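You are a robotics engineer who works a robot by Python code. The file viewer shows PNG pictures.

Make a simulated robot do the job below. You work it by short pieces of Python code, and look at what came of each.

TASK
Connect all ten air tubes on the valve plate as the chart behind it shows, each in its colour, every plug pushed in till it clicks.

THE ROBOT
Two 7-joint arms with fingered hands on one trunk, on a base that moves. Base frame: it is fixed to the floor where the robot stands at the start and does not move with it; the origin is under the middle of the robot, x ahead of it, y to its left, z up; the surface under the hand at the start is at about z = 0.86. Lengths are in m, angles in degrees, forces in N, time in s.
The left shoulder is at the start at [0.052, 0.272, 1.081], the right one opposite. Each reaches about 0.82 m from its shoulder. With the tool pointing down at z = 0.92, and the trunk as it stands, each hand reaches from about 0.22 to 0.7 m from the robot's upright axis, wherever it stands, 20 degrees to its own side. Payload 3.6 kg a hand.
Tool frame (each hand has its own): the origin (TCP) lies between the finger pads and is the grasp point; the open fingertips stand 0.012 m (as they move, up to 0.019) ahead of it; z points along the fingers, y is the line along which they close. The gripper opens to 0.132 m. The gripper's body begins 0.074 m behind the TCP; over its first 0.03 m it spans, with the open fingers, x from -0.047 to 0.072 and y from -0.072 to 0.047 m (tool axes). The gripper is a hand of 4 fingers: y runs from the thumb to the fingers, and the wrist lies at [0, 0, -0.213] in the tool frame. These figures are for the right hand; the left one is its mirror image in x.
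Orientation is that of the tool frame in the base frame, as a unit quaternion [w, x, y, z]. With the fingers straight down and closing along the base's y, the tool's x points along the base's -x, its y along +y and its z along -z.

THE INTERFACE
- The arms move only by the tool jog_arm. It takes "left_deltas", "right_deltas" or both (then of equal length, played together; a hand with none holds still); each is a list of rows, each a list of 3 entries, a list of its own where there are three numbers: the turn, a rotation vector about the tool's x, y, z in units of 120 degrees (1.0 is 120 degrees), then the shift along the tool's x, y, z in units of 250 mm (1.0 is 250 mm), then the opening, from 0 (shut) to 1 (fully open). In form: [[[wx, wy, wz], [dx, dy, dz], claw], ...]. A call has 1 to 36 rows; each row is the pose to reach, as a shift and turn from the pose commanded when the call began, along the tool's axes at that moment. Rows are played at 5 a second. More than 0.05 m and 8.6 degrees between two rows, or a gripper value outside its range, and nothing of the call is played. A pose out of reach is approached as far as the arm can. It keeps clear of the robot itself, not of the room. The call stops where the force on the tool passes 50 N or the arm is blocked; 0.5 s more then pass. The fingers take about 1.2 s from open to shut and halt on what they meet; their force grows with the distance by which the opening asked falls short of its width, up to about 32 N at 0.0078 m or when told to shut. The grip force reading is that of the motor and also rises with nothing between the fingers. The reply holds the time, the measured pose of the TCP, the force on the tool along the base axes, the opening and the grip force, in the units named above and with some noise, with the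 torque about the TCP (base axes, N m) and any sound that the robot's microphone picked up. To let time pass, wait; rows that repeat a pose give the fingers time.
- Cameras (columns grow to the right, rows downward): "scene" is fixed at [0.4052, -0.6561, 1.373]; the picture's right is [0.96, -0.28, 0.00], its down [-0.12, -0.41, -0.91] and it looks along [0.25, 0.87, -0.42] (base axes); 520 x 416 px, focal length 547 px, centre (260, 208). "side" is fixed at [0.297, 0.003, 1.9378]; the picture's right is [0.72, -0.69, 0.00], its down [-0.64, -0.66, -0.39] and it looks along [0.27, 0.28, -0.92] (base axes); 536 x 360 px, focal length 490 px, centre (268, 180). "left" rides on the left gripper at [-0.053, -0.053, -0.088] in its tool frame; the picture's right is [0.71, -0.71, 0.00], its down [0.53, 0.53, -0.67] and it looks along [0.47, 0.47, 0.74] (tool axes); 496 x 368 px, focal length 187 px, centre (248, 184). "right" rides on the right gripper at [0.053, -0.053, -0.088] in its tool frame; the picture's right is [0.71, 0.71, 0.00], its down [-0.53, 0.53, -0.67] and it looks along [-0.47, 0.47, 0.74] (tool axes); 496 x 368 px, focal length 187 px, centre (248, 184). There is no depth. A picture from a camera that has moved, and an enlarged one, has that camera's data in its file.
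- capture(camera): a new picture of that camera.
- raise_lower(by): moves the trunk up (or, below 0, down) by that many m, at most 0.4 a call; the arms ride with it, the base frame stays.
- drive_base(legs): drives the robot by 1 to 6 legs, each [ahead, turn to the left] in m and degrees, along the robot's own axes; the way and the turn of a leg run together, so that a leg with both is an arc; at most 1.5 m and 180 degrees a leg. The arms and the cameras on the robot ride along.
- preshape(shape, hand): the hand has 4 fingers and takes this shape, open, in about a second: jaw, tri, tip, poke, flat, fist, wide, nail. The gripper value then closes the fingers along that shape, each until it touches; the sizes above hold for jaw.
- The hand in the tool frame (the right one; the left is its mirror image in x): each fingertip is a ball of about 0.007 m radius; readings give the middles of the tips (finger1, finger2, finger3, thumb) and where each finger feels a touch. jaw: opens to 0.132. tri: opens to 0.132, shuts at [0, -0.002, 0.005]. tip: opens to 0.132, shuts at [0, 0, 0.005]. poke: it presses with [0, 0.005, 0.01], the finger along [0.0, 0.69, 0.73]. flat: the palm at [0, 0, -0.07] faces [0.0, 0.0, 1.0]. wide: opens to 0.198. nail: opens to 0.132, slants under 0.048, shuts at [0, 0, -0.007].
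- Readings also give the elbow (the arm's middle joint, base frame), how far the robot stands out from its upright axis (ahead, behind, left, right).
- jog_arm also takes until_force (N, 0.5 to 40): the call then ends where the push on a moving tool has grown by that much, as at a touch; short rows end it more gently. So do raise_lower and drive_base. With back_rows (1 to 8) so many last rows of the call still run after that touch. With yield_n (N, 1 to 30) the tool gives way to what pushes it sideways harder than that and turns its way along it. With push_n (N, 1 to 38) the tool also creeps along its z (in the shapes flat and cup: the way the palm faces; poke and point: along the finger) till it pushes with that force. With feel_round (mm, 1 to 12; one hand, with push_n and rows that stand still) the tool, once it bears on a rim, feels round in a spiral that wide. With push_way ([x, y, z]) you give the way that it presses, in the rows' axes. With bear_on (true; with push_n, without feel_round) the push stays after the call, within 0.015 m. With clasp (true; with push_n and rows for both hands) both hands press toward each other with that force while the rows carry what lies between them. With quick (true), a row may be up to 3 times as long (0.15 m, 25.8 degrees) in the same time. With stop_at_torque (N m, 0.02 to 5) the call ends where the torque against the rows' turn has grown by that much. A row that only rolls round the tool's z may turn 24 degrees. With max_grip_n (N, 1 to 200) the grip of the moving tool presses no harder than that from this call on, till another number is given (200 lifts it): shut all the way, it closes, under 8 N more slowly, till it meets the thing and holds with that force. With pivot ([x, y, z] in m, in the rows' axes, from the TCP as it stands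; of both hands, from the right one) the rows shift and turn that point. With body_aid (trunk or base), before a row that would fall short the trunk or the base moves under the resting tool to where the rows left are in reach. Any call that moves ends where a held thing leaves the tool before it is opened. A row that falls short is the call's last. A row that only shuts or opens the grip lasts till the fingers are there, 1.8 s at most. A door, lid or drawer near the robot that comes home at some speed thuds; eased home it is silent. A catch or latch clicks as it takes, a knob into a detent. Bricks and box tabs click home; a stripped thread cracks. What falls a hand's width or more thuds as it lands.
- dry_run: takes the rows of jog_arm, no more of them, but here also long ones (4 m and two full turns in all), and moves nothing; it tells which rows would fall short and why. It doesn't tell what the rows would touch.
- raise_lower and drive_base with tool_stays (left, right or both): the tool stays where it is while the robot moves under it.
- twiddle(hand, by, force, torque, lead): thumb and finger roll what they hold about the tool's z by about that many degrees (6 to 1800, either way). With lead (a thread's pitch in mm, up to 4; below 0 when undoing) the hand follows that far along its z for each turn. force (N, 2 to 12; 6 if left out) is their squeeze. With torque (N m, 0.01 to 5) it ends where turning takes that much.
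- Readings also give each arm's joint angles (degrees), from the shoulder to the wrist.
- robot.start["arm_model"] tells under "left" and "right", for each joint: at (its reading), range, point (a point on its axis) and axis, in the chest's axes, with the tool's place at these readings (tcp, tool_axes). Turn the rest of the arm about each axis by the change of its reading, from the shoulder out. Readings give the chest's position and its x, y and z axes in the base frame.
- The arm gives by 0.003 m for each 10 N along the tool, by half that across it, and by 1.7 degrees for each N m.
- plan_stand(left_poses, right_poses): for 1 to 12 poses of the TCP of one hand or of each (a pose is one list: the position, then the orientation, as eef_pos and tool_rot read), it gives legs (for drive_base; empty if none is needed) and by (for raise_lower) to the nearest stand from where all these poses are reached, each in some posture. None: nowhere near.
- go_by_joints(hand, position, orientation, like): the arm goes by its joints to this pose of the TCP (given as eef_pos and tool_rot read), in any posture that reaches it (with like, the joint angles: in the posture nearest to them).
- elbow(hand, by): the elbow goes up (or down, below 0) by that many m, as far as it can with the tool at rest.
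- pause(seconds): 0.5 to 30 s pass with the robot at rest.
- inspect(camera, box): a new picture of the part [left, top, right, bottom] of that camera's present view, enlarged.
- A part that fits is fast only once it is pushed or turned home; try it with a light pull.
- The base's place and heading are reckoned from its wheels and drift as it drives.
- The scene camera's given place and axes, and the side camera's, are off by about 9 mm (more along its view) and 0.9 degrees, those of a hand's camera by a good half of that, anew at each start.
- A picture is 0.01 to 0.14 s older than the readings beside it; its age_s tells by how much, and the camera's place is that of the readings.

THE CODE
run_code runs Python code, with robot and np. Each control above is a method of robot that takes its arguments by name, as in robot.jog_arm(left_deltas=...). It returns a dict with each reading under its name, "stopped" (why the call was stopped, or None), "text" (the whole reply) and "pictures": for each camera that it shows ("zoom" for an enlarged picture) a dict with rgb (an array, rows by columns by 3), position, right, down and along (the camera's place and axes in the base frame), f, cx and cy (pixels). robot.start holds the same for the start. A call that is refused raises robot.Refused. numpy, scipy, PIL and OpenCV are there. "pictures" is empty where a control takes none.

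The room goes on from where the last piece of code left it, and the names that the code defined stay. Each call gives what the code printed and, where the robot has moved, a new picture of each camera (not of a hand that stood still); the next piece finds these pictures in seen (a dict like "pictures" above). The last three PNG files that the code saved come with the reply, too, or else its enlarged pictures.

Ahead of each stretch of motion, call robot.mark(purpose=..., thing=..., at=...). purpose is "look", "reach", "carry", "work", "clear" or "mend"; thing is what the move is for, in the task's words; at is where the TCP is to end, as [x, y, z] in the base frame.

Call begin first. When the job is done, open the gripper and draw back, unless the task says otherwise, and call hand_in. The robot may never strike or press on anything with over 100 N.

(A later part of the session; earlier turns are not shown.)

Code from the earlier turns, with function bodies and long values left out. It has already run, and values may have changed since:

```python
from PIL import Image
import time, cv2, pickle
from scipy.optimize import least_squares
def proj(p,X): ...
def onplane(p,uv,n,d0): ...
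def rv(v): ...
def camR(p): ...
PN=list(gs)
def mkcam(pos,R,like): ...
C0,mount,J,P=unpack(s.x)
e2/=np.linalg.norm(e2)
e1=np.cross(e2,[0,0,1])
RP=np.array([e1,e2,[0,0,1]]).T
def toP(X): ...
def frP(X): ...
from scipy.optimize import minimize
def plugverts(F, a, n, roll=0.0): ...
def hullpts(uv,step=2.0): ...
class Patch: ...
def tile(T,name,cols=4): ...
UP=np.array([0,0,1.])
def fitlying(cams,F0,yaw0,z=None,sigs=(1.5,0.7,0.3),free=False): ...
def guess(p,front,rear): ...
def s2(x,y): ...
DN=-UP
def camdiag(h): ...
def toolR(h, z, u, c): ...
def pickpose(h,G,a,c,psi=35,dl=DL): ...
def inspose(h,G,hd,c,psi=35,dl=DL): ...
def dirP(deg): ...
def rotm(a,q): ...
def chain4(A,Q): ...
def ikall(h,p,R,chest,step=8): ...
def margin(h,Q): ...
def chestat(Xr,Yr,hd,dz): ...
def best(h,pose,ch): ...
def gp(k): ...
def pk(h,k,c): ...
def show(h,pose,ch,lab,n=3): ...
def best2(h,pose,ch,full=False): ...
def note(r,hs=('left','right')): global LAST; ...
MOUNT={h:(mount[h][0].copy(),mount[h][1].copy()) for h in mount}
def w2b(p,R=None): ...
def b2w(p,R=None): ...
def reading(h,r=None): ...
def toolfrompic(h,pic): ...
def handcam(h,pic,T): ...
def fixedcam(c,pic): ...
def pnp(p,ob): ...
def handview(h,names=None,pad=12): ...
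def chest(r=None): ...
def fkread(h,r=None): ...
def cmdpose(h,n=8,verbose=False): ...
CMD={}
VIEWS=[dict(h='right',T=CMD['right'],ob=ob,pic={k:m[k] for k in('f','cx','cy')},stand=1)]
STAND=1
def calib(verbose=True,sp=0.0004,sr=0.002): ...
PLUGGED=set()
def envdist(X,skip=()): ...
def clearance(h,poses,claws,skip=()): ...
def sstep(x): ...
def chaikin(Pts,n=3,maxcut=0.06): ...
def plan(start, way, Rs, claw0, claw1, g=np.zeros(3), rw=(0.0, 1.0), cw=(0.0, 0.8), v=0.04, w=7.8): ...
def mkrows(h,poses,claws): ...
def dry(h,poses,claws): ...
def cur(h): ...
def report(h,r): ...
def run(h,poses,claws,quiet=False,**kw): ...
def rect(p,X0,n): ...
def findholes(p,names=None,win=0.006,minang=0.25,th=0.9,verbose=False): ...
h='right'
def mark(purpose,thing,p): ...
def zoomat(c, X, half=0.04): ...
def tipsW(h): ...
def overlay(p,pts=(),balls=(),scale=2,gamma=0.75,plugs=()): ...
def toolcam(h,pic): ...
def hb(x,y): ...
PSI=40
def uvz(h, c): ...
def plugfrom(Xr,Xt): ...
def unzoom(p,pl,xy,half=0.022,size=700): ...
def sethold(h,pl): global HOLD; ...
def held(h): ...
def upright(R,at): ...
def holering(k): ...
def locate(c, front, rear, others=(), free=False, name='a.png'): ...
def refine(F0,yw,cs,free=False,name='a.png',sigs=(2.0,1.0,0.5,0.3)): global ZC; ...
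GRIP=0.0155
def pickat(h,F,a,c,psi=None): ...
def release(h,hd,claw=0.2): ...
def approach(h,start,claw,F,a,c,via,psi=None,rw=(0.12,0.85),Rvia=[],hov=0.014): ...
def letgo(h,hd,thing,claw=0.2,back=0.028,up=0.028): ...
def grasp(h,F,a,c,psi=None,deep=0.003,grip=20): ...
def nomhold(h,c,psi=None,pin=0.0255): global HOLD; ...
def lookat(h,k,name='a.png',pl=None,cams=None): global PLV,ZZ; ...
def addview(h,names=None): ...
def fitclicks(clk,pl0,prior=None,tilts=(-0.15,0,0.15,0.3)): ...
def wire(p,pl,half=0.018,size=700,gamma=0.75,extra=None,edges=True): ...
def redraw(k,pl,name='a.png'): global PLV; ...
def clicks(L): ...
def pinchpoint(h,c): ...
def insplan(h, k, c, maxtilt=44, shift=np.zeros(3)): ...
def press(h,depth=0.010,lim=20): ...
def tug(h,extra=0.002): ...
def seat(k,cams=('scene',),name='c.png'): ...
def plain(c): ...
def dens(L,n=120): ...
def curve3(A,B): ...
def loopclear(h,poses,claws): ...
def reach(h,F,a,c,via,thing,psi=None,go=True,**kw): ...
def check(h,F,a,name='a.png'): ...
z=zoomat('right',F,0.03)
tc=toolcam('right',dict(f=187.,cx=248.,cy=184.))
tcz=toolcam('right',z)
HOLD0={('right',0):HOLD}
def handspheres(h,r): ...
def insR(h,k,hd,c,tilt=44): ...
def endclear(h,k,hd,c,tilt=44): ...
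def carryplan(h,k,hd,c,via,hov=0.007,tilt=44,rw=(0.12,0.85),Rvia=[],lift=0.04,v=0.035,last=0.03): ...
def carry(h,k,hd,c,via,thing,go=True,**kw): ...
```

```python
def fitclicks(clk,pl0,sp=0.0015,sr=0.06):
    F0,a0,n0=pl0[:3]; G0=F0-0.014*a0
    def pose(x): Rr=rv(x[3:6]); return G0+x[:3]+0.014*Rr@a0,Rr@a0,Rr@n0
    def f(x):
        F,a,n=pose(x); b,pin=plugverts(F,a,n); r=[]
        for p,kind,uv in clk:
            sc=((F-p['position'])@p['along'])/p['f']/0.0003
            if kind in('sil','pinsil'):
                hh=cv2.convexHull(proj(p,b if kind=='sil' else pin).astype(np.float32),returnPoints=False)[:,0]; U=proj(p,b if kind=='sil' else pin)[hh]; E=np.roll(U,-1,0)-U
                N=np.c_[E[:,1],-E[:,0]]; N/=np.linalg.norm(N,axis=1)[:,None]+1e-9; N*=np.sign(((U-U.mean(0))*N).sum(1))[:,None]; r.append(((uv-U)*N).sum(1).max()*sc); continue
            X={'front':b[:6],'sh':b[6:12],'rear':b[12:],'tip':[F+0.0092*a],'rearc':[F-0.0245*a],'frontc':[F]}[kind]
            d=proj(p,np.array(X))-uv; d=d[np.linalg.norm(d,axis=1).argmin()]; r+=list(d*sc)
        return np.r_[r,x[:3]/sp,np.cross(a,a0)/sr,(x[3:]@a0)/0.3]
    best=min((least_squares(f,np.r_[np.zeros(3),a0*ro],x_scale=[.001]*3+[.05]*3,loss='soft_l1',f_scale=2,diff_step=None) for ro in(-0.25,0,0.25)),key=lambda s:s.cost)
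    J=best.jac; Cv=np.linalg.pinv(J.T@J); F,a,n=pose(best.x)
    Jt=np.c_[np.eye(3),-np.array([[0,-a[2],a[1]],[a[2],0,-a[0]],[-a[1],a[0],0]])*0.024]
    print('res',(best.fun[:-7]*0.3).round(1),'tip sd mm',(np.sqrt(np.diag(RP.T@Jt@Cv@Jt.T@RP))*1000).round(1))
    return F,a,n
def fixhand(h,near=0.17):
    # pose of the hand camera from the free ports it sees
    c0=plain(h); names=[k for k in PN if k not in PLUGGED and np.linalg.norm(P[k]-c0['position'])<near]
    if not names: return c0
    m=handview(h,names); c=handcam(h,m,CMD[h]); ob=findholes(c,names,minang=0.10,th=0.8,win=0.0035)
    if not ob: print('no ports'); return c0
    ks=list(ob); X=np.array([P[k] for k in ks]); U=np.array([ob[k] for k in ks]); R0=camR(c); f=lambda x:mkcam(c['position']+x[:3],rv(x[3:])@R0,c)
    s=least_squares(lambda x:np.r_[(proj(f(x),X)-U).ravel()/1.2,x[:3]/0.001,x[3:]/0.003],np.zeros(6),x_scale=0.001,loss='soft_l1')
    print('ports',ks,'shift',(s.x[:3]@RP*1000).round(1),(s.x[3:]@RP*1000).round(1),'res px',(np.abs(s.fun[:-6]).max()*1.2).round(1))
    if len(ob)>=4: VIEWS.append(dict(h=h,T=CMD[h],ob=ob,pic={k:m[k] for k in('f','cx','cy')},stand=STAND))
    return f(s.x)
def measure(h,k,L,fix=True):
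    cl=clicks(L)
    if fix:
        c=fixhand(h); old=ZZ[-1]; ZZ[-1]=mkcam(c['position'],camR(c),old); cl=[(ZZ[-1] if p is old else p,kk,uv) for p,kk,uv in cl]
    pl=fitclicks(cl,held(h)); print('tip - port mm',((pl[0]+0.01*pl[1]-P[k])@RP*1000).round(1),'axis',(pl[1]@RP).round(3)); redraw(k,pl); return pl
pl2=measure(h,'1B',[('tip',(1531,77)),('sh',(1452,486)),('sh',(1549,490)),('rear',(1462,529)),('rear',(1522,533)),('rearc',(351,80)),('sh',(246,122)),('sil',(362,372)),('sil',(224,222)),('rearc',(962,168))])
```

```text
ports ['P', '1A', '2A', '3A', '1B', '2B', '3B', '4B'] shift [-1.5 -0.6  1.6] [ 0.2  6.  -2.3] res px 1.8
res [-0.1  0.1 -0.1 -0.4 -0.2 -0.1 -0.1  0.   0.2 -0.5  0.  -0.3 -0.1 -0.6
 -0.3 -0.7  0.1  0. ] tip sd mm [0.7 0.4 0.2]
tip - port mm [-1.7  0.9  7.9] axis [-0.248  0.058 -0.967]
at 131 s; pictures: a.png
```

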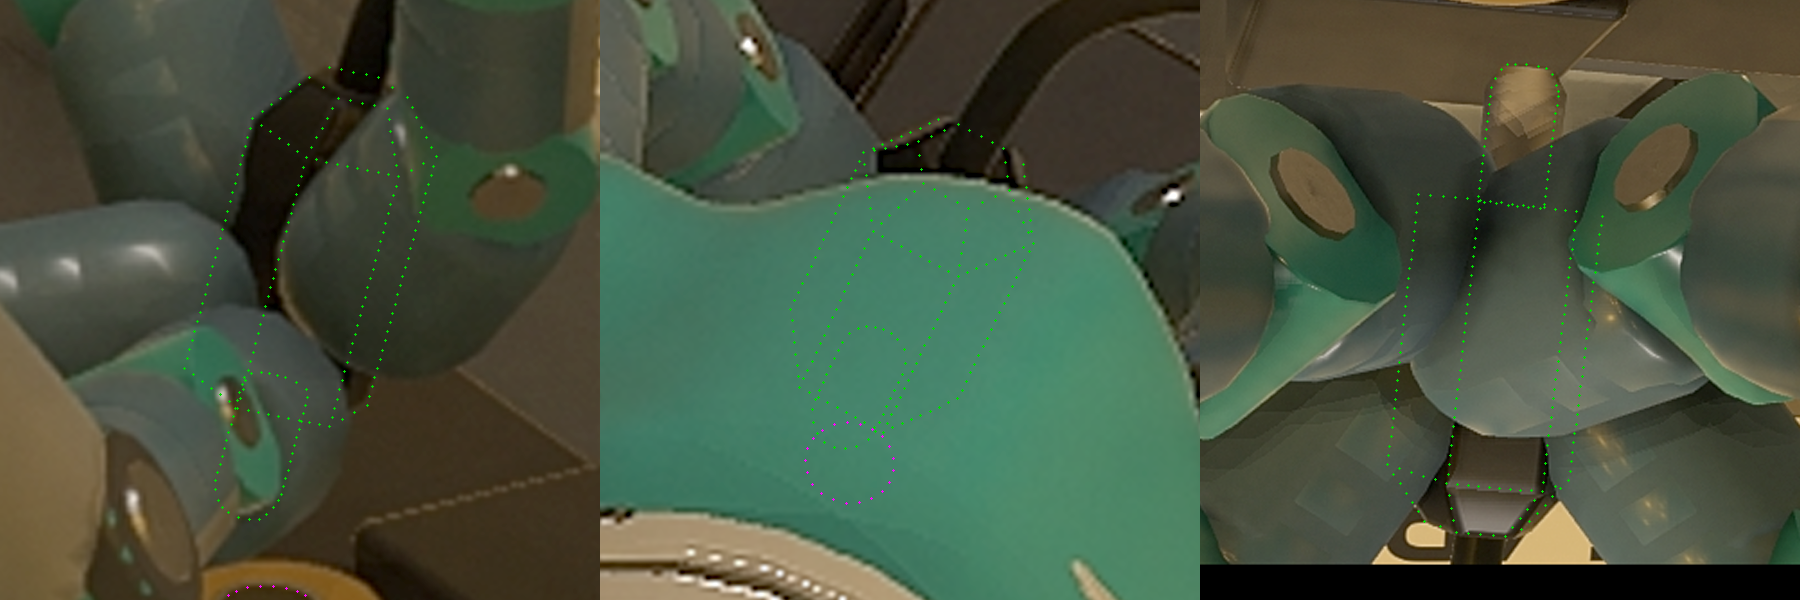

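```python
def insplan(h,k,c,maxtilt=43,shift=np.zeros(3)):
    p,R=cur(h); gp_,_=pinchpoint(h,c); Lp=np.linalg.norm(HOLD[0]-gp_); R1=upright(R,HOLD[1])
    tilt=np.degrees(np.arccos(R1[:,2]@DN)); ex=max(0,tilt-maxtilt)
    ax=np.cross(R1[:,2],DN); R1=rv(ax/np.linalg.norm(ax)*np.radians(ex))@R1; a1=R1@HOLD[1]; T=P[k]+shift
    po,_=plan(cur(h),[T-0.0035*a1,T-0.001*a1],R1,0,0,g=HOLD[0],rw=(0,0.7),v=0.005,w=4)
    for d,f in((0.0005,1),(0.002,0.95),(0.0032,0.7),(0.0042,0.4),(0.005,0.15),(0.0055,0)):
        aa=f*a1+(1-f)*DN; aa/=np.linalg.norm(aa); po.append((T+d*DN-Lp*aa-R1@gp_,R1))
    print('lever',Lp.round(4),'hand tilt',tilt.round(1),'left to the hole',round(ex,1))
    return po
def heard(r): return 'snap' in r['text'] or 'click' in r['text']
def enter(h,k,c,pl,thing,**kw):
    sethold(h,pl); po=insplan(h,k,c,**kw); print(len(po),clearance(h,po,[0]*len(po)))
    mark('work',thing,po[-1][0]-0.005*UP); r=run(h,po,[0]*len(po),until_force=7)
    return r
def home(h,k,depth=0.015):
    p,R=cur(h); po=[(p-dz*UP,R) for dz in np.linspace(0,depth,int(round(depth/0.0016))+1)[1:]]; po.append(po[-1])
    r=run(h,po,[0]*len(po),until_force=24,max_grip_n=200); print('   tips',r[h+'_fingertips']); return r
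def seatview(h,k,up=0.): 
    n=held(h)[2]; n=n-UP*n[2]; lookat(h,k,pl=(P[k]+up*UP,DN,n/np.linalg.norm(n)),cams=('scene','side'))
def plugin(h,k,c,pl,thing,**kw):
    r=enter(h,k,c,pl,thing,**kw)
    if r['stopped'] or r[h+'_wrist_force'][2]>5.5: print('NOT IN'); lookat(h,k); return False
    r=home(h,k)
    if not heard(r): print('NO SNAP'); seatview(h,k); return False
    r=tug(h); seatview(h,k)
    if r[h+'_wrist_force'][2]>-1.5: print('PULL NOT FELT'); return False
    PLUGGED.add(k); return True
ok=plugin(h,'1B',0,pl2,'black tube plug into VALVE 1B'); print(ok)
```

```text
lever 0.0229 hand tilt 55.3 left to the hole 12.3
10 mid 3 1A@9, dip 4 1A@9, tip 5 1B@8, pip 9 1A@9
t 133.8 stop None | F [2.1 0.8 3.3] w 0.0226 grip 20.1 | q [96.3, -0.5, -88.9, 65.8, 50.6, -65.6, 34.2] elbow [-0.18 -0.3   1.16]
   > right_touch: [-, [-0.0027, 0.0125, 0.007], [-0.0108, 0.0042, 0.0066], -]
   > right joints allow a turn about the tool's z of: [140.0, -10.0]
   cmd-aim mm [-0.3  0.   0.3] read-cmd [ 1.9 -0.4  0.1]
t 137.0 stop None | F [ 1.4 -0.8 23.1] w 0.0229 grip 32.2 | q [95.6, -1.2, -89.5, 65.2, 48.8, -65.3, 34.9] elbow [-0.19 -0.29  1.15]
   > right_touch: [-, [-0.0024, 0.0126, 0.0058], [-0.01, 0.0029, 0.0057], -]
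   > right joints allow a turn about the tool's z of: [140.0, 0.0]
   cmd-aim mm [ 0.4  0.  -0.5] read-cmd [ 0.8  0.5 11.8]
   tips [[-0.0028, 0.0003, -0.0053], [-0.0001, 0.0131, 0.002], [-0.011, 0.0002, 0.0019], [-0.0003, -0.0064, -0.0009]]
NO SNAP
False
at 138 s; pictures: scene, right, side, a.png
```

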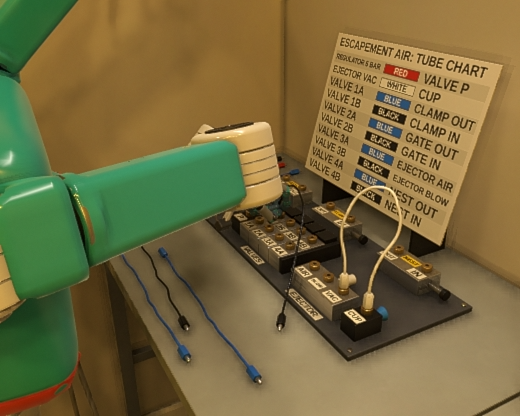

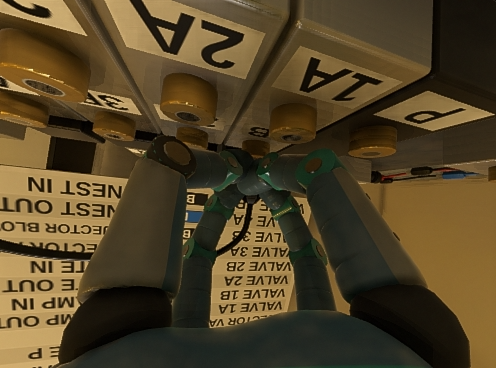

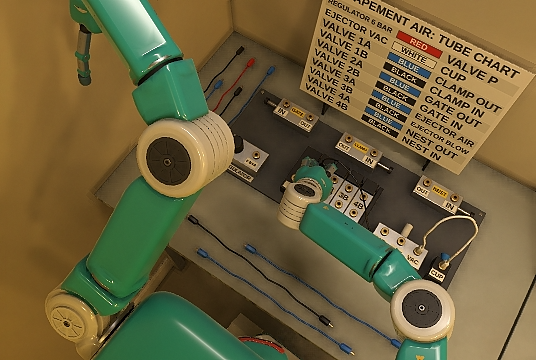

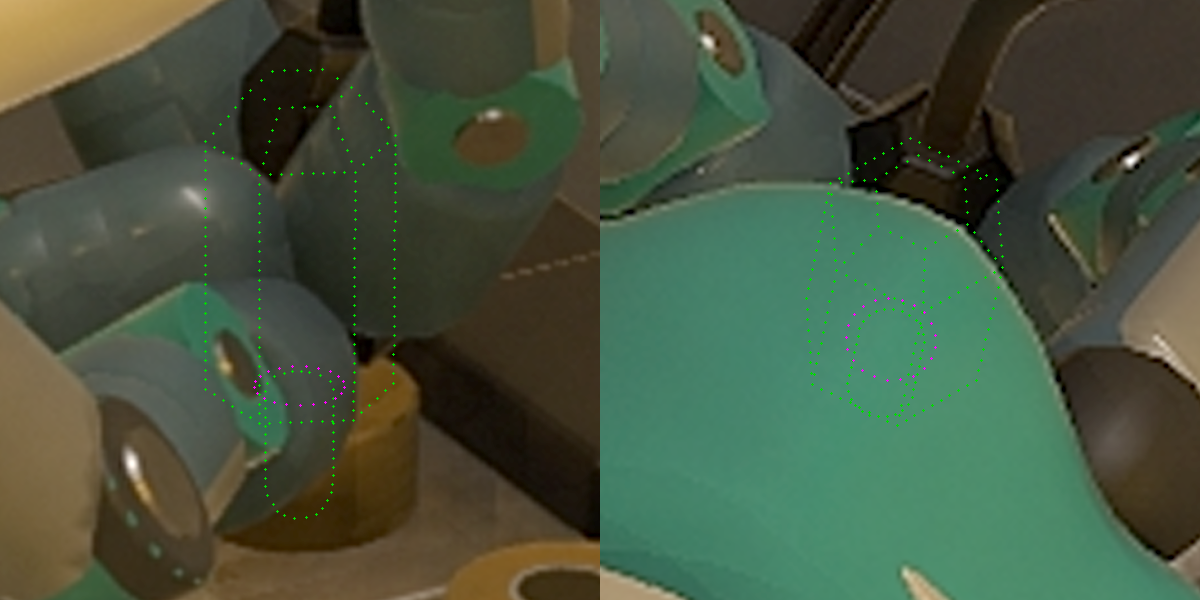

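```python
p,R=cur(h); hd=dirP(190); po=[(p+d*hd,R) for d in(0.001,0.002,0.003,0.004,0.004)]
r=run(h,po,[0]*len(po)); print(r['right_fingertips']); seatview(h,'1B')
```

```text
t 141.3 stop None | F [ 5.1  0.2 15.2] w 0.0229 grip 31.7 | q [95.3, -1.1, -89.7, 65.7, 48.6, -65.6, 35.4] elbow [-0.19 -0.3   1.15]
   > right_touch: [-, [-0.0027, 0.0124, 0.0062], [-0.0098, 0.0031, 0.0062], -]
   > right joints allow a turn about the tool's z of: [140.0, -10.0]
   > heard: snap
   cmd-aim mm [-0.  0. -0.] read-cmd [4.  0.2 8.1]
[[-0.0019, 0.0005, -0.0045], [-0.0001, 0.0131, 0.002], [-0.011, 0.0002, 0.0019], [-0.0003, -0.0064, -0.0009]]
at 143 s; pictures: scene, right, side, a.png
```

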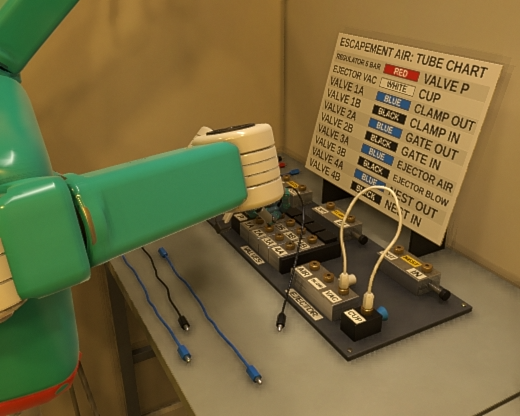

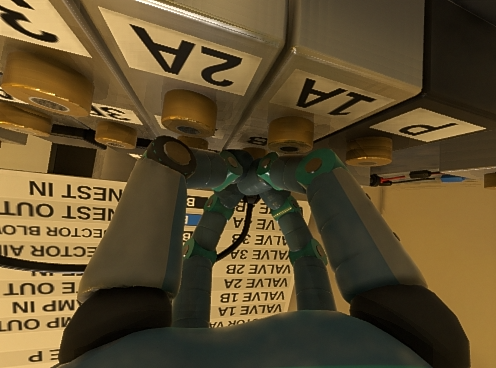

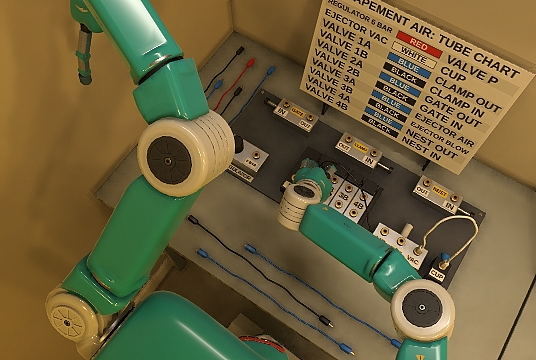

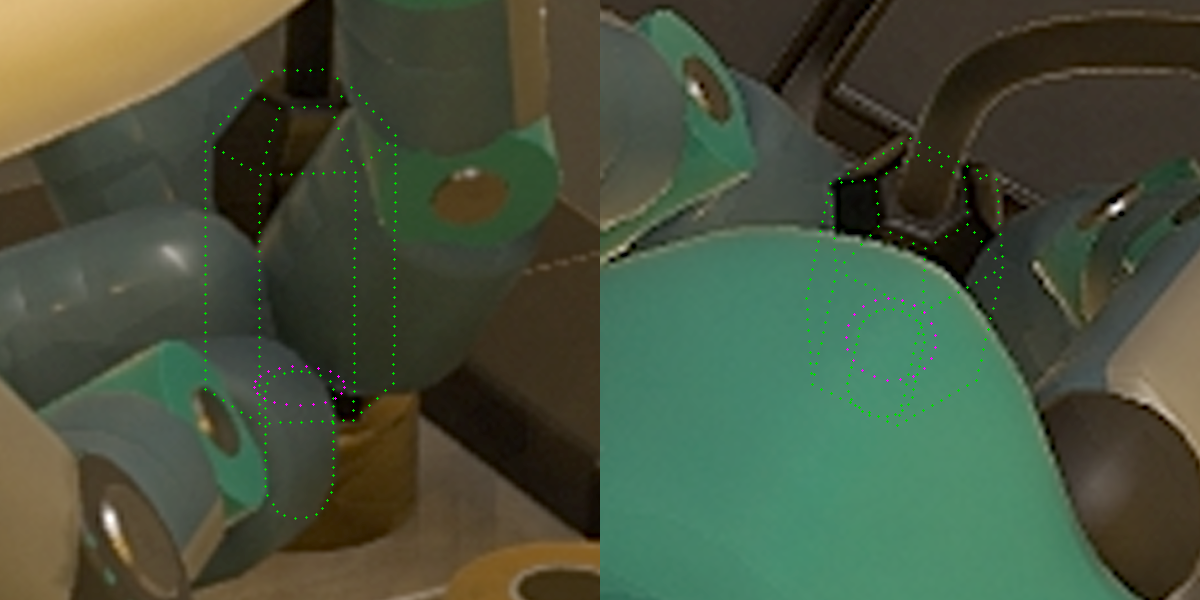

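```python
def tug(h,extra=0.0015,side=np.zeros(3)):
    p,R=cur(h); Fz=LAST[h+'_wrist_force'][2]; d=max(Fz,0)*0.00055+extra
    po=[(p+f*(d*UP+side),R) for f in(0.35,0.7,0.92,1)]
    return run(h,po,[0]*4)
def letgo(h,hd,thing,claw=0.2,back=0.028,up=0.028):
    p,R=cur(h); po=[(p,R),(p+0.002*UP,R),(p+0.006*UP+0.002*hd,R),(p+0.45*up*UP+0.35*back*hd,R),(p+0.82*up*UP+0.78*back*hd,R),(p+up*UP+back*hd,R)]
    mark('clear',thing,po[-1][0]); return run(h,po,[0.12,0.17]+[claw]*4)
r=tug(h,side=-0.003*hd); PLUGGED.add('1B')
r=letgo(h,dirP(195),'black tube plug in VALVE 1B'); seat('1B',('side','right'))
calib()
F,a=locate('scene',(280,326),(283,315))
```

```text
t 145.4 stop None | F [ 1.8  2.  -3.3] w 0.0224 grip 31.9 | q [95.5, -1.0, -89.1, 65.6, 50.0, -65.8, 34.1] elbow [-0.19 -0.29  1.15]
   > right_touch: [-, [-0.0028, 0.0122, 0.0064], [-0.0095, 0.0031, 0.0062], -]
   > right joints allow a turn about the tool's z of: [140.0, -10.0]
   cmd-aim mm [-0.2 -0.1  0.1] read-cmd [ 0.9 -0.4 -1.3]
t 153.5 stop None | F [-0.  -0.5  0.1] w 0.0261 grip 0.1 | q [98.0, 2.9, -86.8, 75.7, 50.7, -71.7, 37.7] elbow [-0.18 -0.31  1.17]
   > right joints allow a turn about the tool's z of: [160.0, -50.0]
   cmd-aim mm [ 0.3  0.  -0.3] read-cmd [-0.   1.   1.4]
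mount [ 0.   0.   0.   0.   0.   0.  -0.3  0.7 -1.   1.5 -1.7  0.4] stand [-3.1  1.5  0.7 -0.7 -2.5  3.1] max res 3.2
last views [[-0.0, 0.4, 0.1, 0.6, 0.1, 0.0], [-0.6, -0.8, 0.3, -0.5, 2.5, -0.9]]
front [-0.1007 -0.2547  0.8662] yaw -125.3 pitch 0.0 roll 0.0 score 0.408
at 153 s; pictures: scene, right, side, c.png, a.png
```

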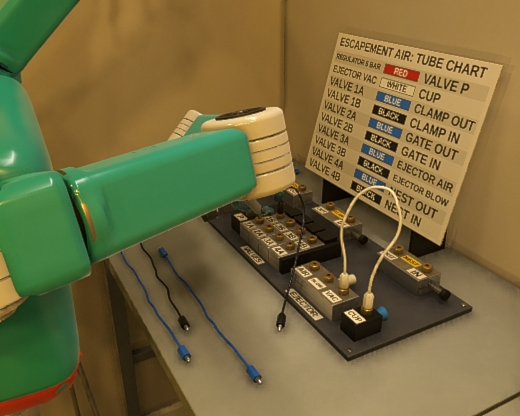

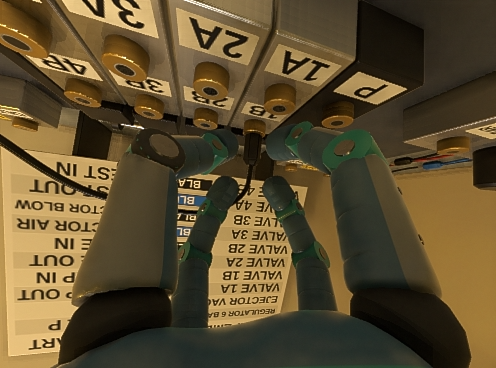

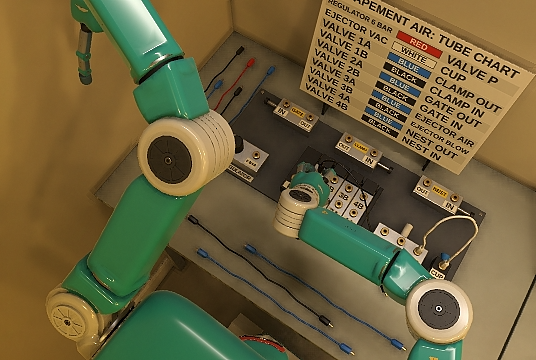

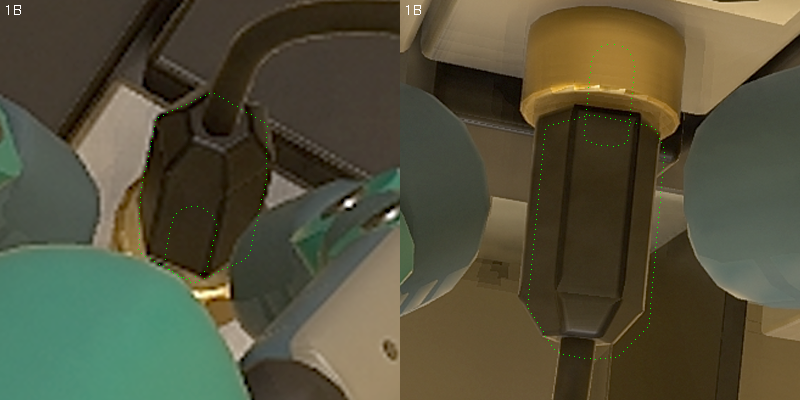

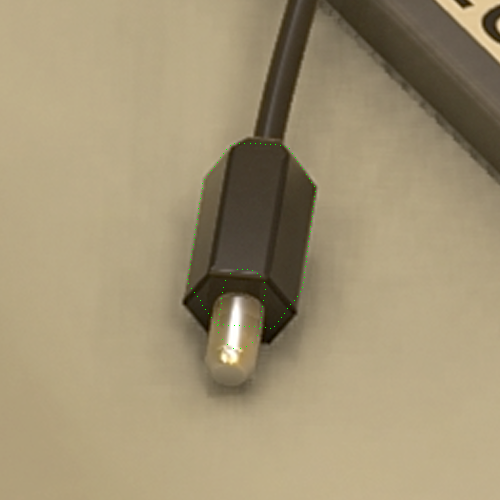

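```python
ZT=0.8602
def restpose(x,zs=ZT):
    yw=x[2]/12; pt=x[3]/12; a=np.array([np.cos(yw)*np.cos(pt),np.sin(yw)*np.cos(pt),np.sin(pt)]); n=UP-a*a[2]; n/=np.linalg.norm(n); ro=x[4]/5
    n=rv(a*ro)@n; F=np.array([x[0]/1000,x[1]/1000,0])+0.01*a; b,pin=plugverts(F,a,n); F[2]+=zs-min(b[:,2].min(),pin[:,2].min()); return F,a,n,0.
def refit(F0,a0,cs,name='a.png',starts=((0,0),(-0.15,0),(-0.15,0.3),(-0.15,-0.3),(-0.3,0.)),zs=ZT):
    global ZC
    ZC=[zoomat(k,F0-0.007*a0,0.03) for k in cs]; pats=[Patch(p,F0) for p in ZC]; res=[]
    for pt,ro in starts:
        c=F0-0.01*a0; x=np.array([c[0]*1000,c[1]*1000,np.arctan2(a0[1],a0[0])*12,pt*12,ro*5])
        for sg in(1.2,0.6,0.3):
            r=minimize(lambda x:-sum(p.score(*restpose(x,zs),sg,0.8) for p in pats),x,method='Nelder-Mead',options=dict(initial_simplex=np.vstack([x,x+np.eye(5)*sg*1.2]),xatol=0.03,fatol=2e-5)); x=r.x
        res.append((r.fun,x))
    f,x=min(res,key=lambda t:t[0]); F,a,n,_=restpose(x,zs)
    print('front',toP(F).round(4),'yaw',round(np.degrees(np.arctan2(a@e2,a@e1)),1),'pitch',round(np.degrees(np.arcsin(a[2])),1),'roll',round((np.degrees(x[4]/5)+30)%60-30,1),'score',round(-f/len(pats),3))
    tile([wire(p,(F,a,n),0.026,500) for p in ZC],name,len(ZC)); return F,a,n
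F,a,n=refit(F,a,('scene',))
for ps in(40,45,50):
  for dy in(0,10,20):
    aa=rv(UP*np.radians(dy))@a; pp=pickat(h,F-GRIP*a+GRIP*aa,aa,0,ps); print(ps,dy,clearance(h,[pp],[0.235]),'|',loopclear(h,[pp],[0.235]),best2(h,w2b(*pp),chest(),True))
z3=zoomat('scene',frP([-0.02,-0.15,0.93]),0.11); Image.fromarray(overlay(z3)).save('c.png')
```

```text
front [-0.1034 -0.2582  0.8662] yaw -127.4 pitch -11.5 roll 1.4 score 0.463
40 0 mid -5 block@0, pip -0 block@0, tip -0 table@0, dip -0 table@0, prox 0 block@0, palm 4 block@0, body 18 block@0 | loops clear (11, array([ 103,   -5, -134,   45,  141, -104,  -52]), array([-0.19, -0.28,  1.17]))
40 10 mid -5 block@0, pip -0 block@0, tip -0 table@0, dip -0 block@0, prox 5 block@0, palm 6 block@0 | loops clear (12, array([ 107,   -5, -134,   51,  136, -100,  -56]), array([-0.2 , -0.27,  1.18]))
40 20 mid -5 block@0, pip -0 block@0, tip -0 table@0, dip -0 table@0, palm 11 block@0, prox 12 block@0 | loops clear (15, array([ 105,   -2, -124,   59,  122, -100,  -56]), array([-0.19, -0.29,  1.19]))
45 0 mid -3 block@0, tip -0 table@0, dip 0 block@0, prox 2 block@0, pip 3 block@0, palm 10 block@0 | loops clear (15, array([ 103,    2, -124,   54,  132,  -99,  -46]), array([-0.18, -0.31,  1.18]))
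45 10 mid -3 block@0, tip -0 table@0, dip -0 block@0, pip 3 block@0, prox 6 block@0, palm 12 block@0 | loops clear (18, array([ 106,    2, -124,   59,  128,  -97,  -51]), array([-0.18, -0.3 ,  1.19]))
45 20 mid -3 block@0, tip -0 table@0, dip 1 block@0, pip 3 block@0, prox 13 block@0, palm 17 block@0 | loops clear (21, array([ 108,    2, -124,   65,  123,  -93,  -54]), array([-0.19, -0.3 ,  1.21]))
50 0 mid -1 block@0, tip -0 table@0, dip 0 block@0, prox 4 block@0, pip 6 block@0, palm 16 block@0 | loops clear (22, array([ 106,    6, -124,   62,  133,  -92,  -44]), array([-0.18, -0.32,  1.21]))
50 10 mid -1 block@0, tip -0 table@0, dip 0 block@0, pip 6 block@0, prox 8 block@0, palm 18 block@0 | loops clear (22, array([ 108,    5, -124,   66,  129,  -90,  -49]), array([-0.18, -0.32,  1.21]))
50 20 mid -1 block@0, tip -0 table@0, dip 1 block@0, pip 6 block@0, prox 14 block@0 | loops clear (22, array([ 110,    5, -124,   70,  124,  -87,  -53]), array([-0.18, -0.31,  1.22]))
at 153 s; pictures: a.png, c.png
```

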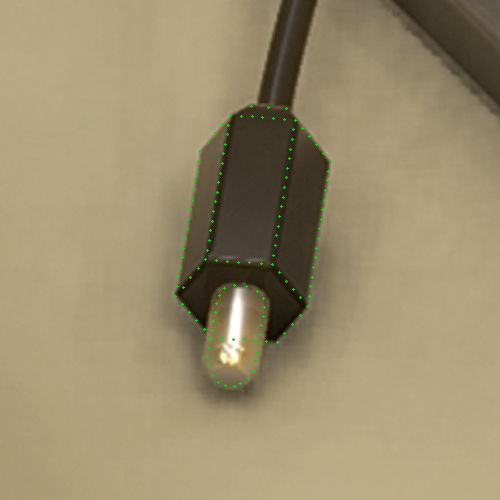

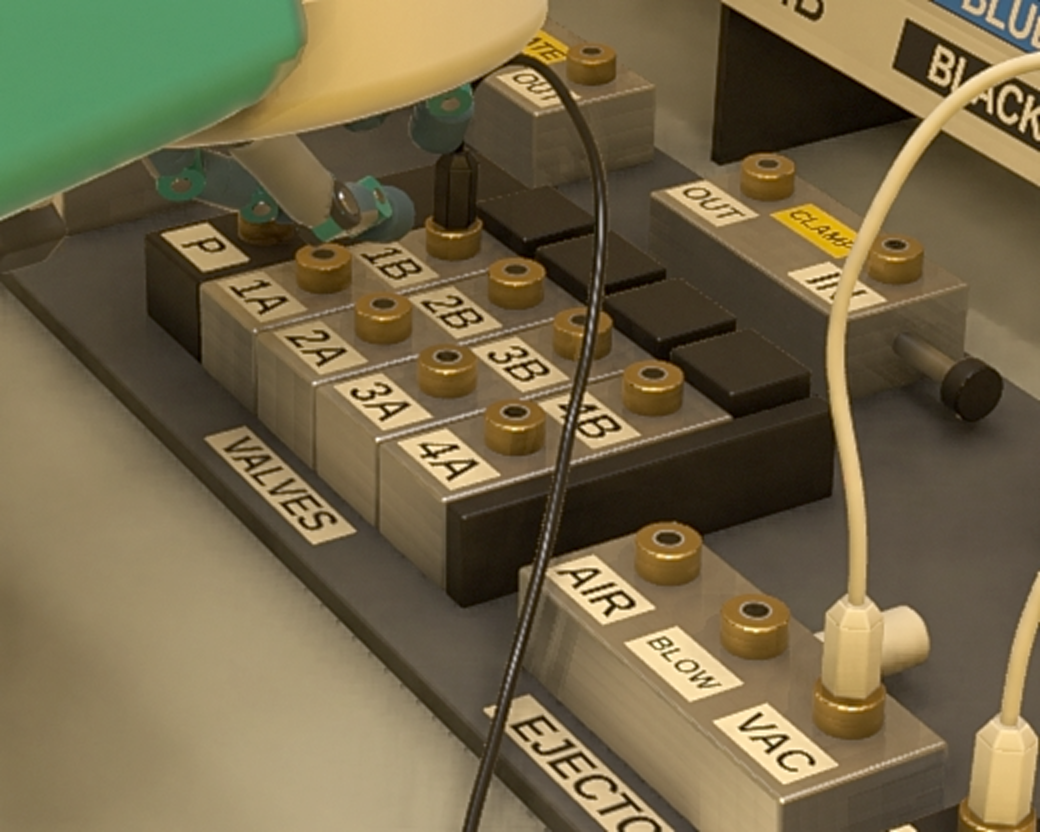

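```python
def pickat(h,F,a,c,psi=None):
    G=F-GRIP*a; G=np.array([G[0],G[1],0.867+0.8*max(0,G[2]-0.8662)]); a=a-a[2]*UP; a=a/np.linalg.norm(a); return pickpose(h,G,a,c,psi or PSI,0.0157)
r=reach(h,F,a,0,[frP([-0.07,-0.03,0.965]),frP([-0.11,-0.18,0.96])],'black tube, second plug',psi=50,rw=(0.15,0.85))
if r: F,a,n=refit(F,a,('scene','right'),starts=((np.arcsin(a[2]),0),(0,0)))
```

```text
17 pip 6 block@16, dip 11 block@16, prox 15 block@16, mid 16 block@16, tip 16 table@16 | loops clear | every row is in reach
t 157.2 stop None | F [-0.1  0.7  0.2] w 0.0292 grip 0.1 | q [98.4, 12.2, -105.3, 63.7, 116.5, -103.2, -36.9] elbow [-0.17 -0.36  1.18]
   > right joints allow a turn about the tool's z of: [160.0, -140.0]
   cmd-aim mm [-0.1  0.1  0.3] read-cmd [ 0.  -2.  -0.2]
front [-0.1042 -0.2562  0.8669] yaw -126.8 pitch -6.7 roll -17.1 score 0.309
at 157 s; pictures: scene, right, side, a.png
```

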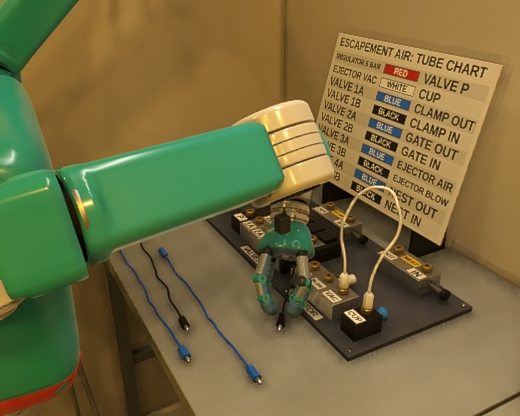

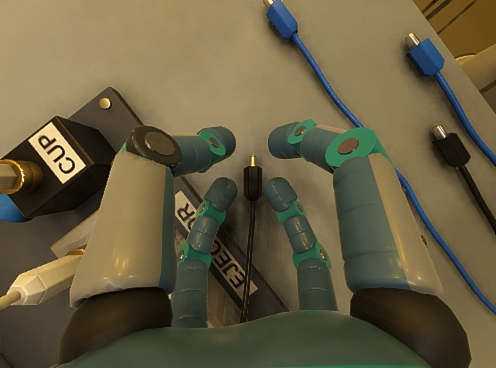

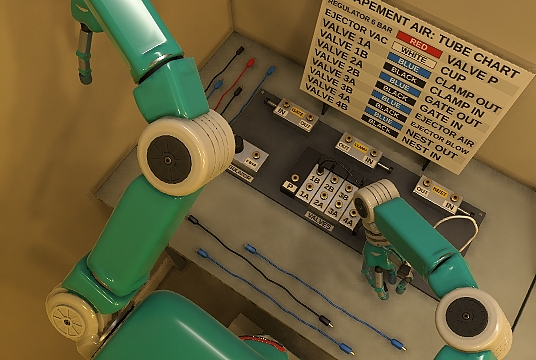

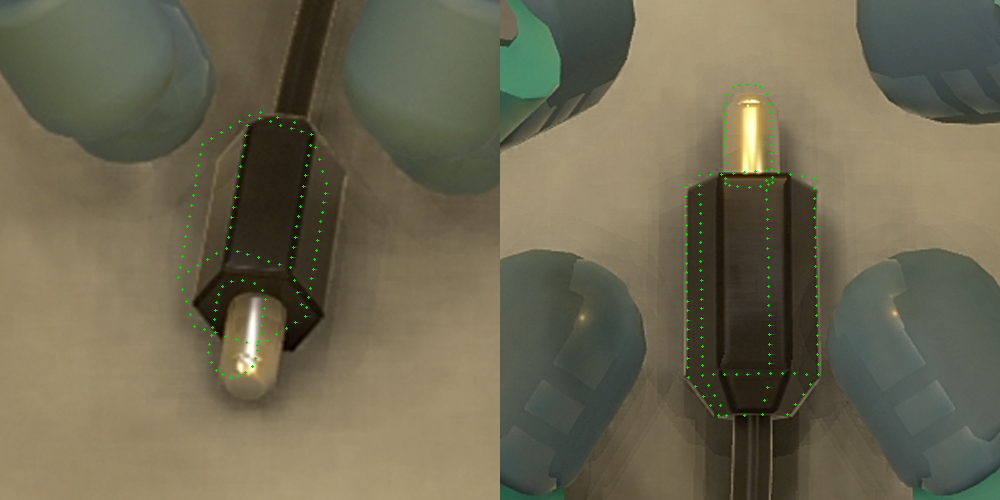

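```python
def check(h,F,a,n=UP,name='a.png'):
    z=zoomat(h,F-0.007*a,0.03); pt=Patch(z,F); c=F-0.01*a
    def pose(x): Rz=rv(UP*x[2]/12); return c+np.array([x[0],x[1],0])/1000+0.01*Rz@a,Rz@a,Rz@n,0.
    best=None
    for x in([0,0,0],[2,0,0],[-2,0,0],[0,2,0],[0,-2,0]):
        x=np.array(x,float)
        for sg in(1.2,0.6,0.3):
            r=minimize(lambda x:-pt.score(*pose(x),sg,0.8),x,method='Nelder-Mead',options=dict(initial_simplex=np.vstack([x,x+np.eye(3)*sg*1.2]),xatol=0.03,fatol=2e-5)); x=r.x
        if best is None or r.fun<best[0]: best=(r.fun,x)
    F2,a2,n2,_=pose(best[1]); print('   moved mm',((F2-F)@RP*1000).round(1),'deg',np.degrees(best[1][2]/12).round(1),'score',round(-best[0],3))
    tile([wire(z,(F2,a2,n2),0.026,500)],name,1); return F2,a2
F,a,n=refit(frP([-0.1034,-0.2582,0.8662]),a,('scene',),starts=((-0.2,0),),name='b.png')
F,a=check(h,F,a,n)
r=grasp(h,F,a,0,psi=50,deep=0.002)
z=zoomat('right',F,0.03); zs=zoomat('scene',F,0.02); tile([overlay(z,scale=1)[:368,:496],overlay(zs,scale=1)[:368,:496]],'c.png',2)
```

```text
front [-0.1033 -0.2578  0.8669] yaw -130.8 pitch -1.5 roll 16.3 score 0.3
   moved mm [-1.5  1.6  0. ] deg 3.1 score 0.365
t 174.0 stop None | F [-0.6  0.4  2.3] w 0.0209 grip 20.3 | q [96.4, 10.3, -105.6, 61.5, 115.1, -102.3, -37.1] elbow [-0.17 -0.35  1.17]
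   > left_mean force: [0.02, -0.22, -0.23]
   > right_mean force: [-0.42, 0.94, 1.32]
   > right_touch: [-, [-0.0031, 0.0124, 0.0031], [-0.0106, 0.0024, 0.0029], -]
   > right joints allow a turn about the tool's z of: [160.0, -130.0]
   cmd-aim mm [ 0.1 -0.1  0.2] read-cmd [ 1.5 -0.6 -0.5]
   tips [[0.0042, -0.0001, -0.0007], [0.0, 0.0143, 0.0032], [-0.0134, 0.0007, 0.003], [0.0, -0.0075, 0.0004]]
at 175 s; pictures: scene, right, side, b.png, a.png, c.png
```

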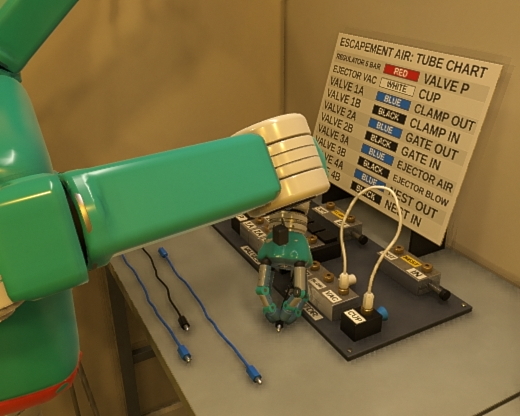

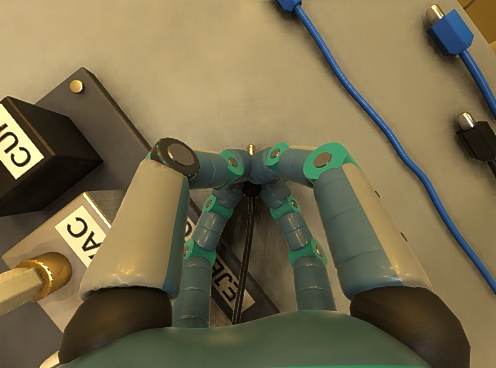

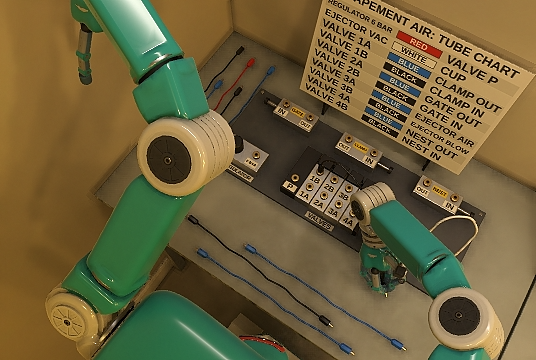

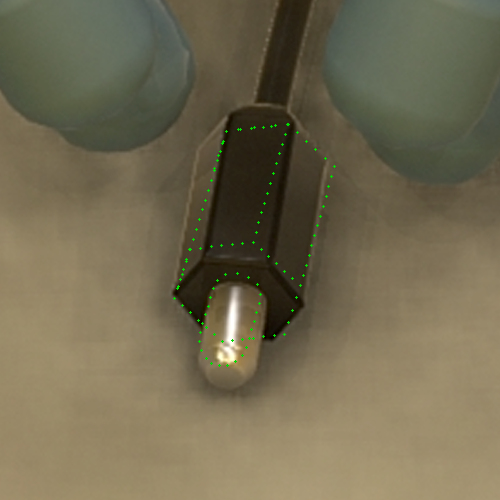

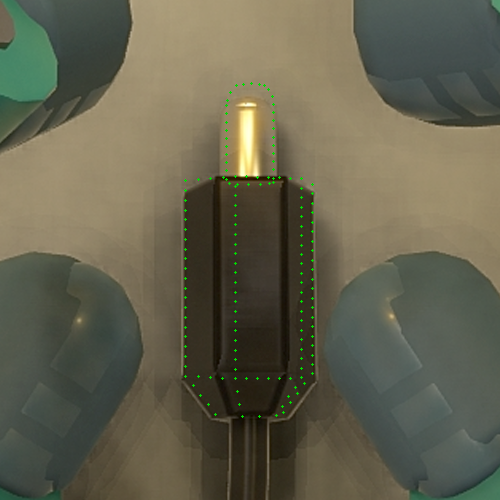

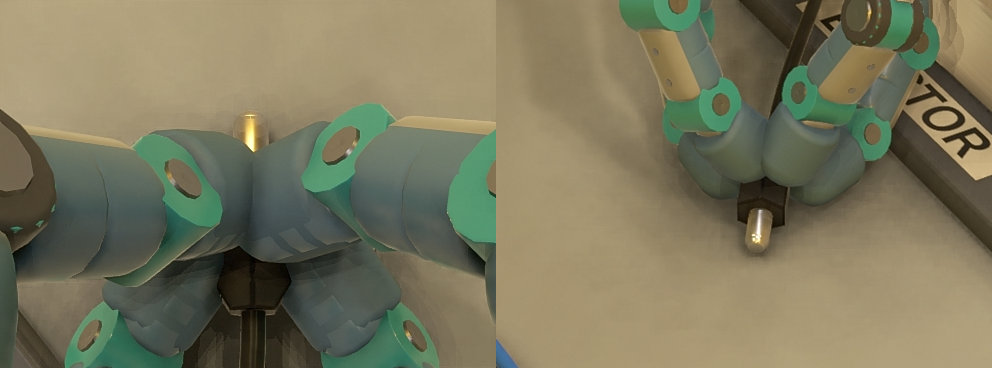

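```python
HOLD=HOLD0[('right',0)]
for hd in(185,195,205,215,225): endclear(h,'CIN',dirP(hd),0,42)
r=carry(h,'CIN',dirP(215),0,[frP([-0.08,-0.19,0.965]),frP([0.05,-0.13,0.96])],'',go=False,tilt=42,rw=(0.08,0.6))
```

```text
CIN seated: tip 3 CIN@0, dip 6 block@0, pip 8 block@0, mid 9 block@0, cam 12 4B@0 | loops clear | (23, array([ 95,   1, -94,  43,  64, -52,  25]), array([-0.18, -0.31,  1.15]))
CIN seated: tip 3 CIN@0, dip 6 block@0, mid 8 block@0, pip 8 block@0, cam 8 4B@0 | loops clear | (29, array([ 94,   6, -94,  49,  65, -46,  16]), array([-0.17, -0.33,  1.15]))
CIN seated: tip 3 CIN@0, dip 6 block@0, mid 7 block@0, pip 8 block@0, cam 12 4B@0 | loops clear | (32, array([ 93,  10, -94,  52,  71, -39,   3]), array([-0.17, -0.35,  1.15]))
CIN seated: tip 3 CIN@0, dip 6 block@0, mid 7 block@0, pip 8 block@0, cam 20 block@0 | loops clear | (35, array([ 92,  12, -94,  51,  83, -34, -16]), array([-0.17, -0.37,  1.15]))
CIN seated: tip 3 CIN@0, dip 6 block@0, pip 8 block@0, mid 9 block@0 | loops clear | (35, array([ 91,  12, -94,  46, 102, -32, -43]), array([-0.17, -0.37,  1.15]))
20 tip 16 CIN@17 | loops clear | every row is in reach
at 177 s; pictures: scene, side
```

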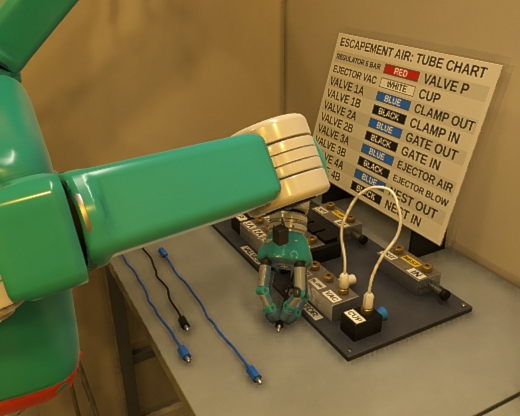

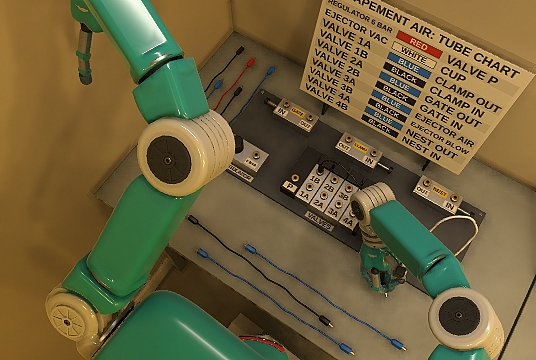

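```python
r=carry(h,'CIN',dirP(198),0,[frP([-0.08,-0.19,0.965]),frP([0.05,-0.13,0.96])],'black tube, second plug to CLAMP IN',tilt=42,rw=(0.08,0.65))
```

```text
20 tip 16 CIN@17 | loops clear | every row is in reach
t 184.0 stop None | F [-0.2 -0.1  0.2] w 0.0208 grip 20.0 | q [99.4, 7.3, -101.5, 50.0, 76.4, -40.6, 13.0] elbow [-0.18 -0.34  1.18]
   > right_touch: [-, [-0.0035, 0.011, 0.0028], [-0.0113, 0.0024, 0.0033], -]
   > right joints allow a turn about the tool's z of: [190.0, -180.0]
   cmd-aim mm [-0.2 -0.   0.1] read-cmd [ 0.2 -0.  -2.1]
   tips [[0.0039, 0.0005, -0.0024], [0.0, 0.0143, 0.0032], [-0.0134, 0.0007, 0.003], [0.0, -0.0075, 0.0004]]
at 186 s; pictures: scene, right, side, a.png
```

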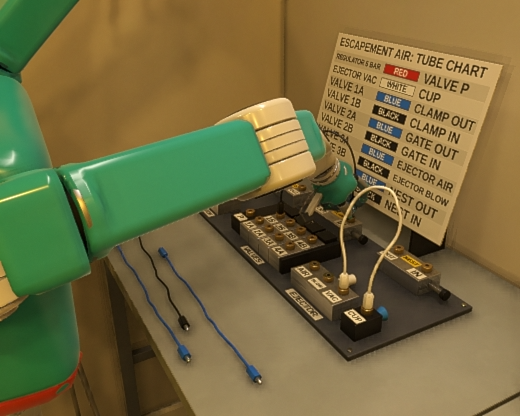

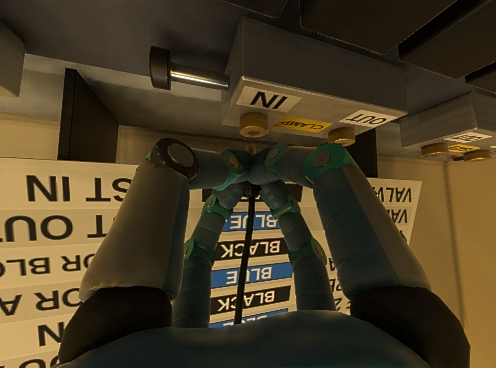

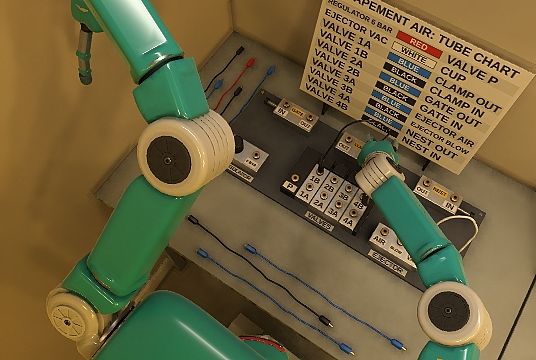

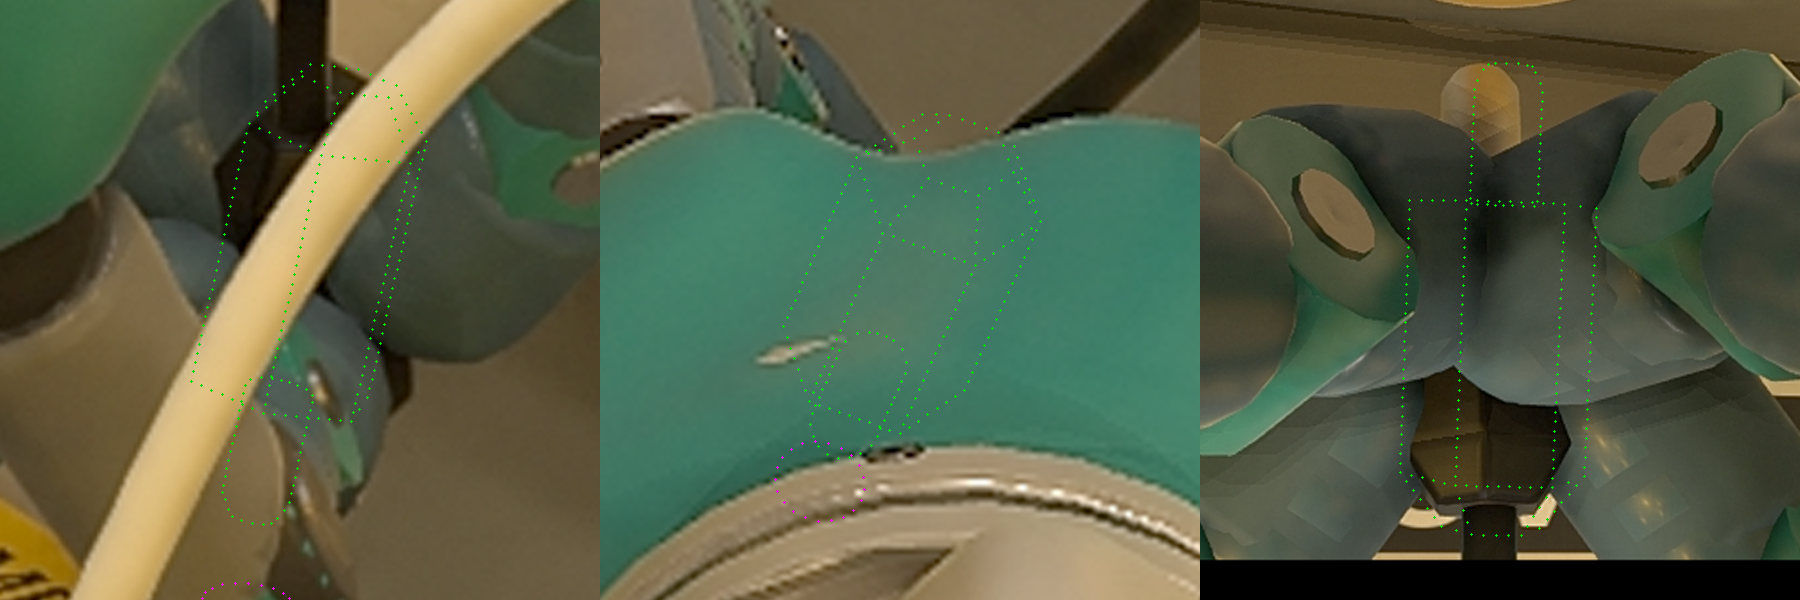

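```python
def measure(h,k,L,fix=True,sp=0.003,sr=0.2,init=None):
    cl=clicks(L)
    if fix:
        c=fixhand(h); old=ZZ[-1]; ZZ[-1]=mkcam(c['position'],camR(c),old); cl=[(ZZ[-1] if p is old else p,kk,uv) for p,kk,uv in cl]
    pl=fitclicks(cl,init or held(h),sp,sr); print('tip - port mm',((pl[0]+0.01*pl[1]-P[k])@RP*1000).round(1),'axis',(pl[1]@RP).round(3)); redraw(k,pl); return pl
def initpl(h,dpsi=0,roll=0):
    F,a,n=held(h); G=F-0.014*a; v=np.cross(a,n); Rr=rv(v*np.radians(dpsi)); a=Rr@a; n=rv(a*np.radians(roll))@Rr@n; return G+0.014*a,a,n
pl2=measure(h,'CIN',[('tip',(1480,74)),('sh',(1480,432)),('sh',(1410,447)),('sh',(1569,440)),('rear',(1481,492)),('rearc',(303,135)),('sh',(215,170)),('sil',(228,240)),('sil',(412,375)),('front',(411,396))],init=initpl(h,-14,30))
```

```text
ports ['CIN'] shift [-0.1  0.1 -0. ] [0.1 0.  0.2] res px 0.0
res [ 0.1  0.2 -0.1 -0.4 -0.1  0.9 -0.1 -0.4  0.1  0.1  0.6 -1.3  0.   0.1
 -0.8  0.   0.1  0.5] tip sd mm [0.4 0.4 0.2]
tip - port mm [6.4 0.4 5. ] axis [ 0.127  0.04  -0.991]
at 188 s; pictures: a.png
```

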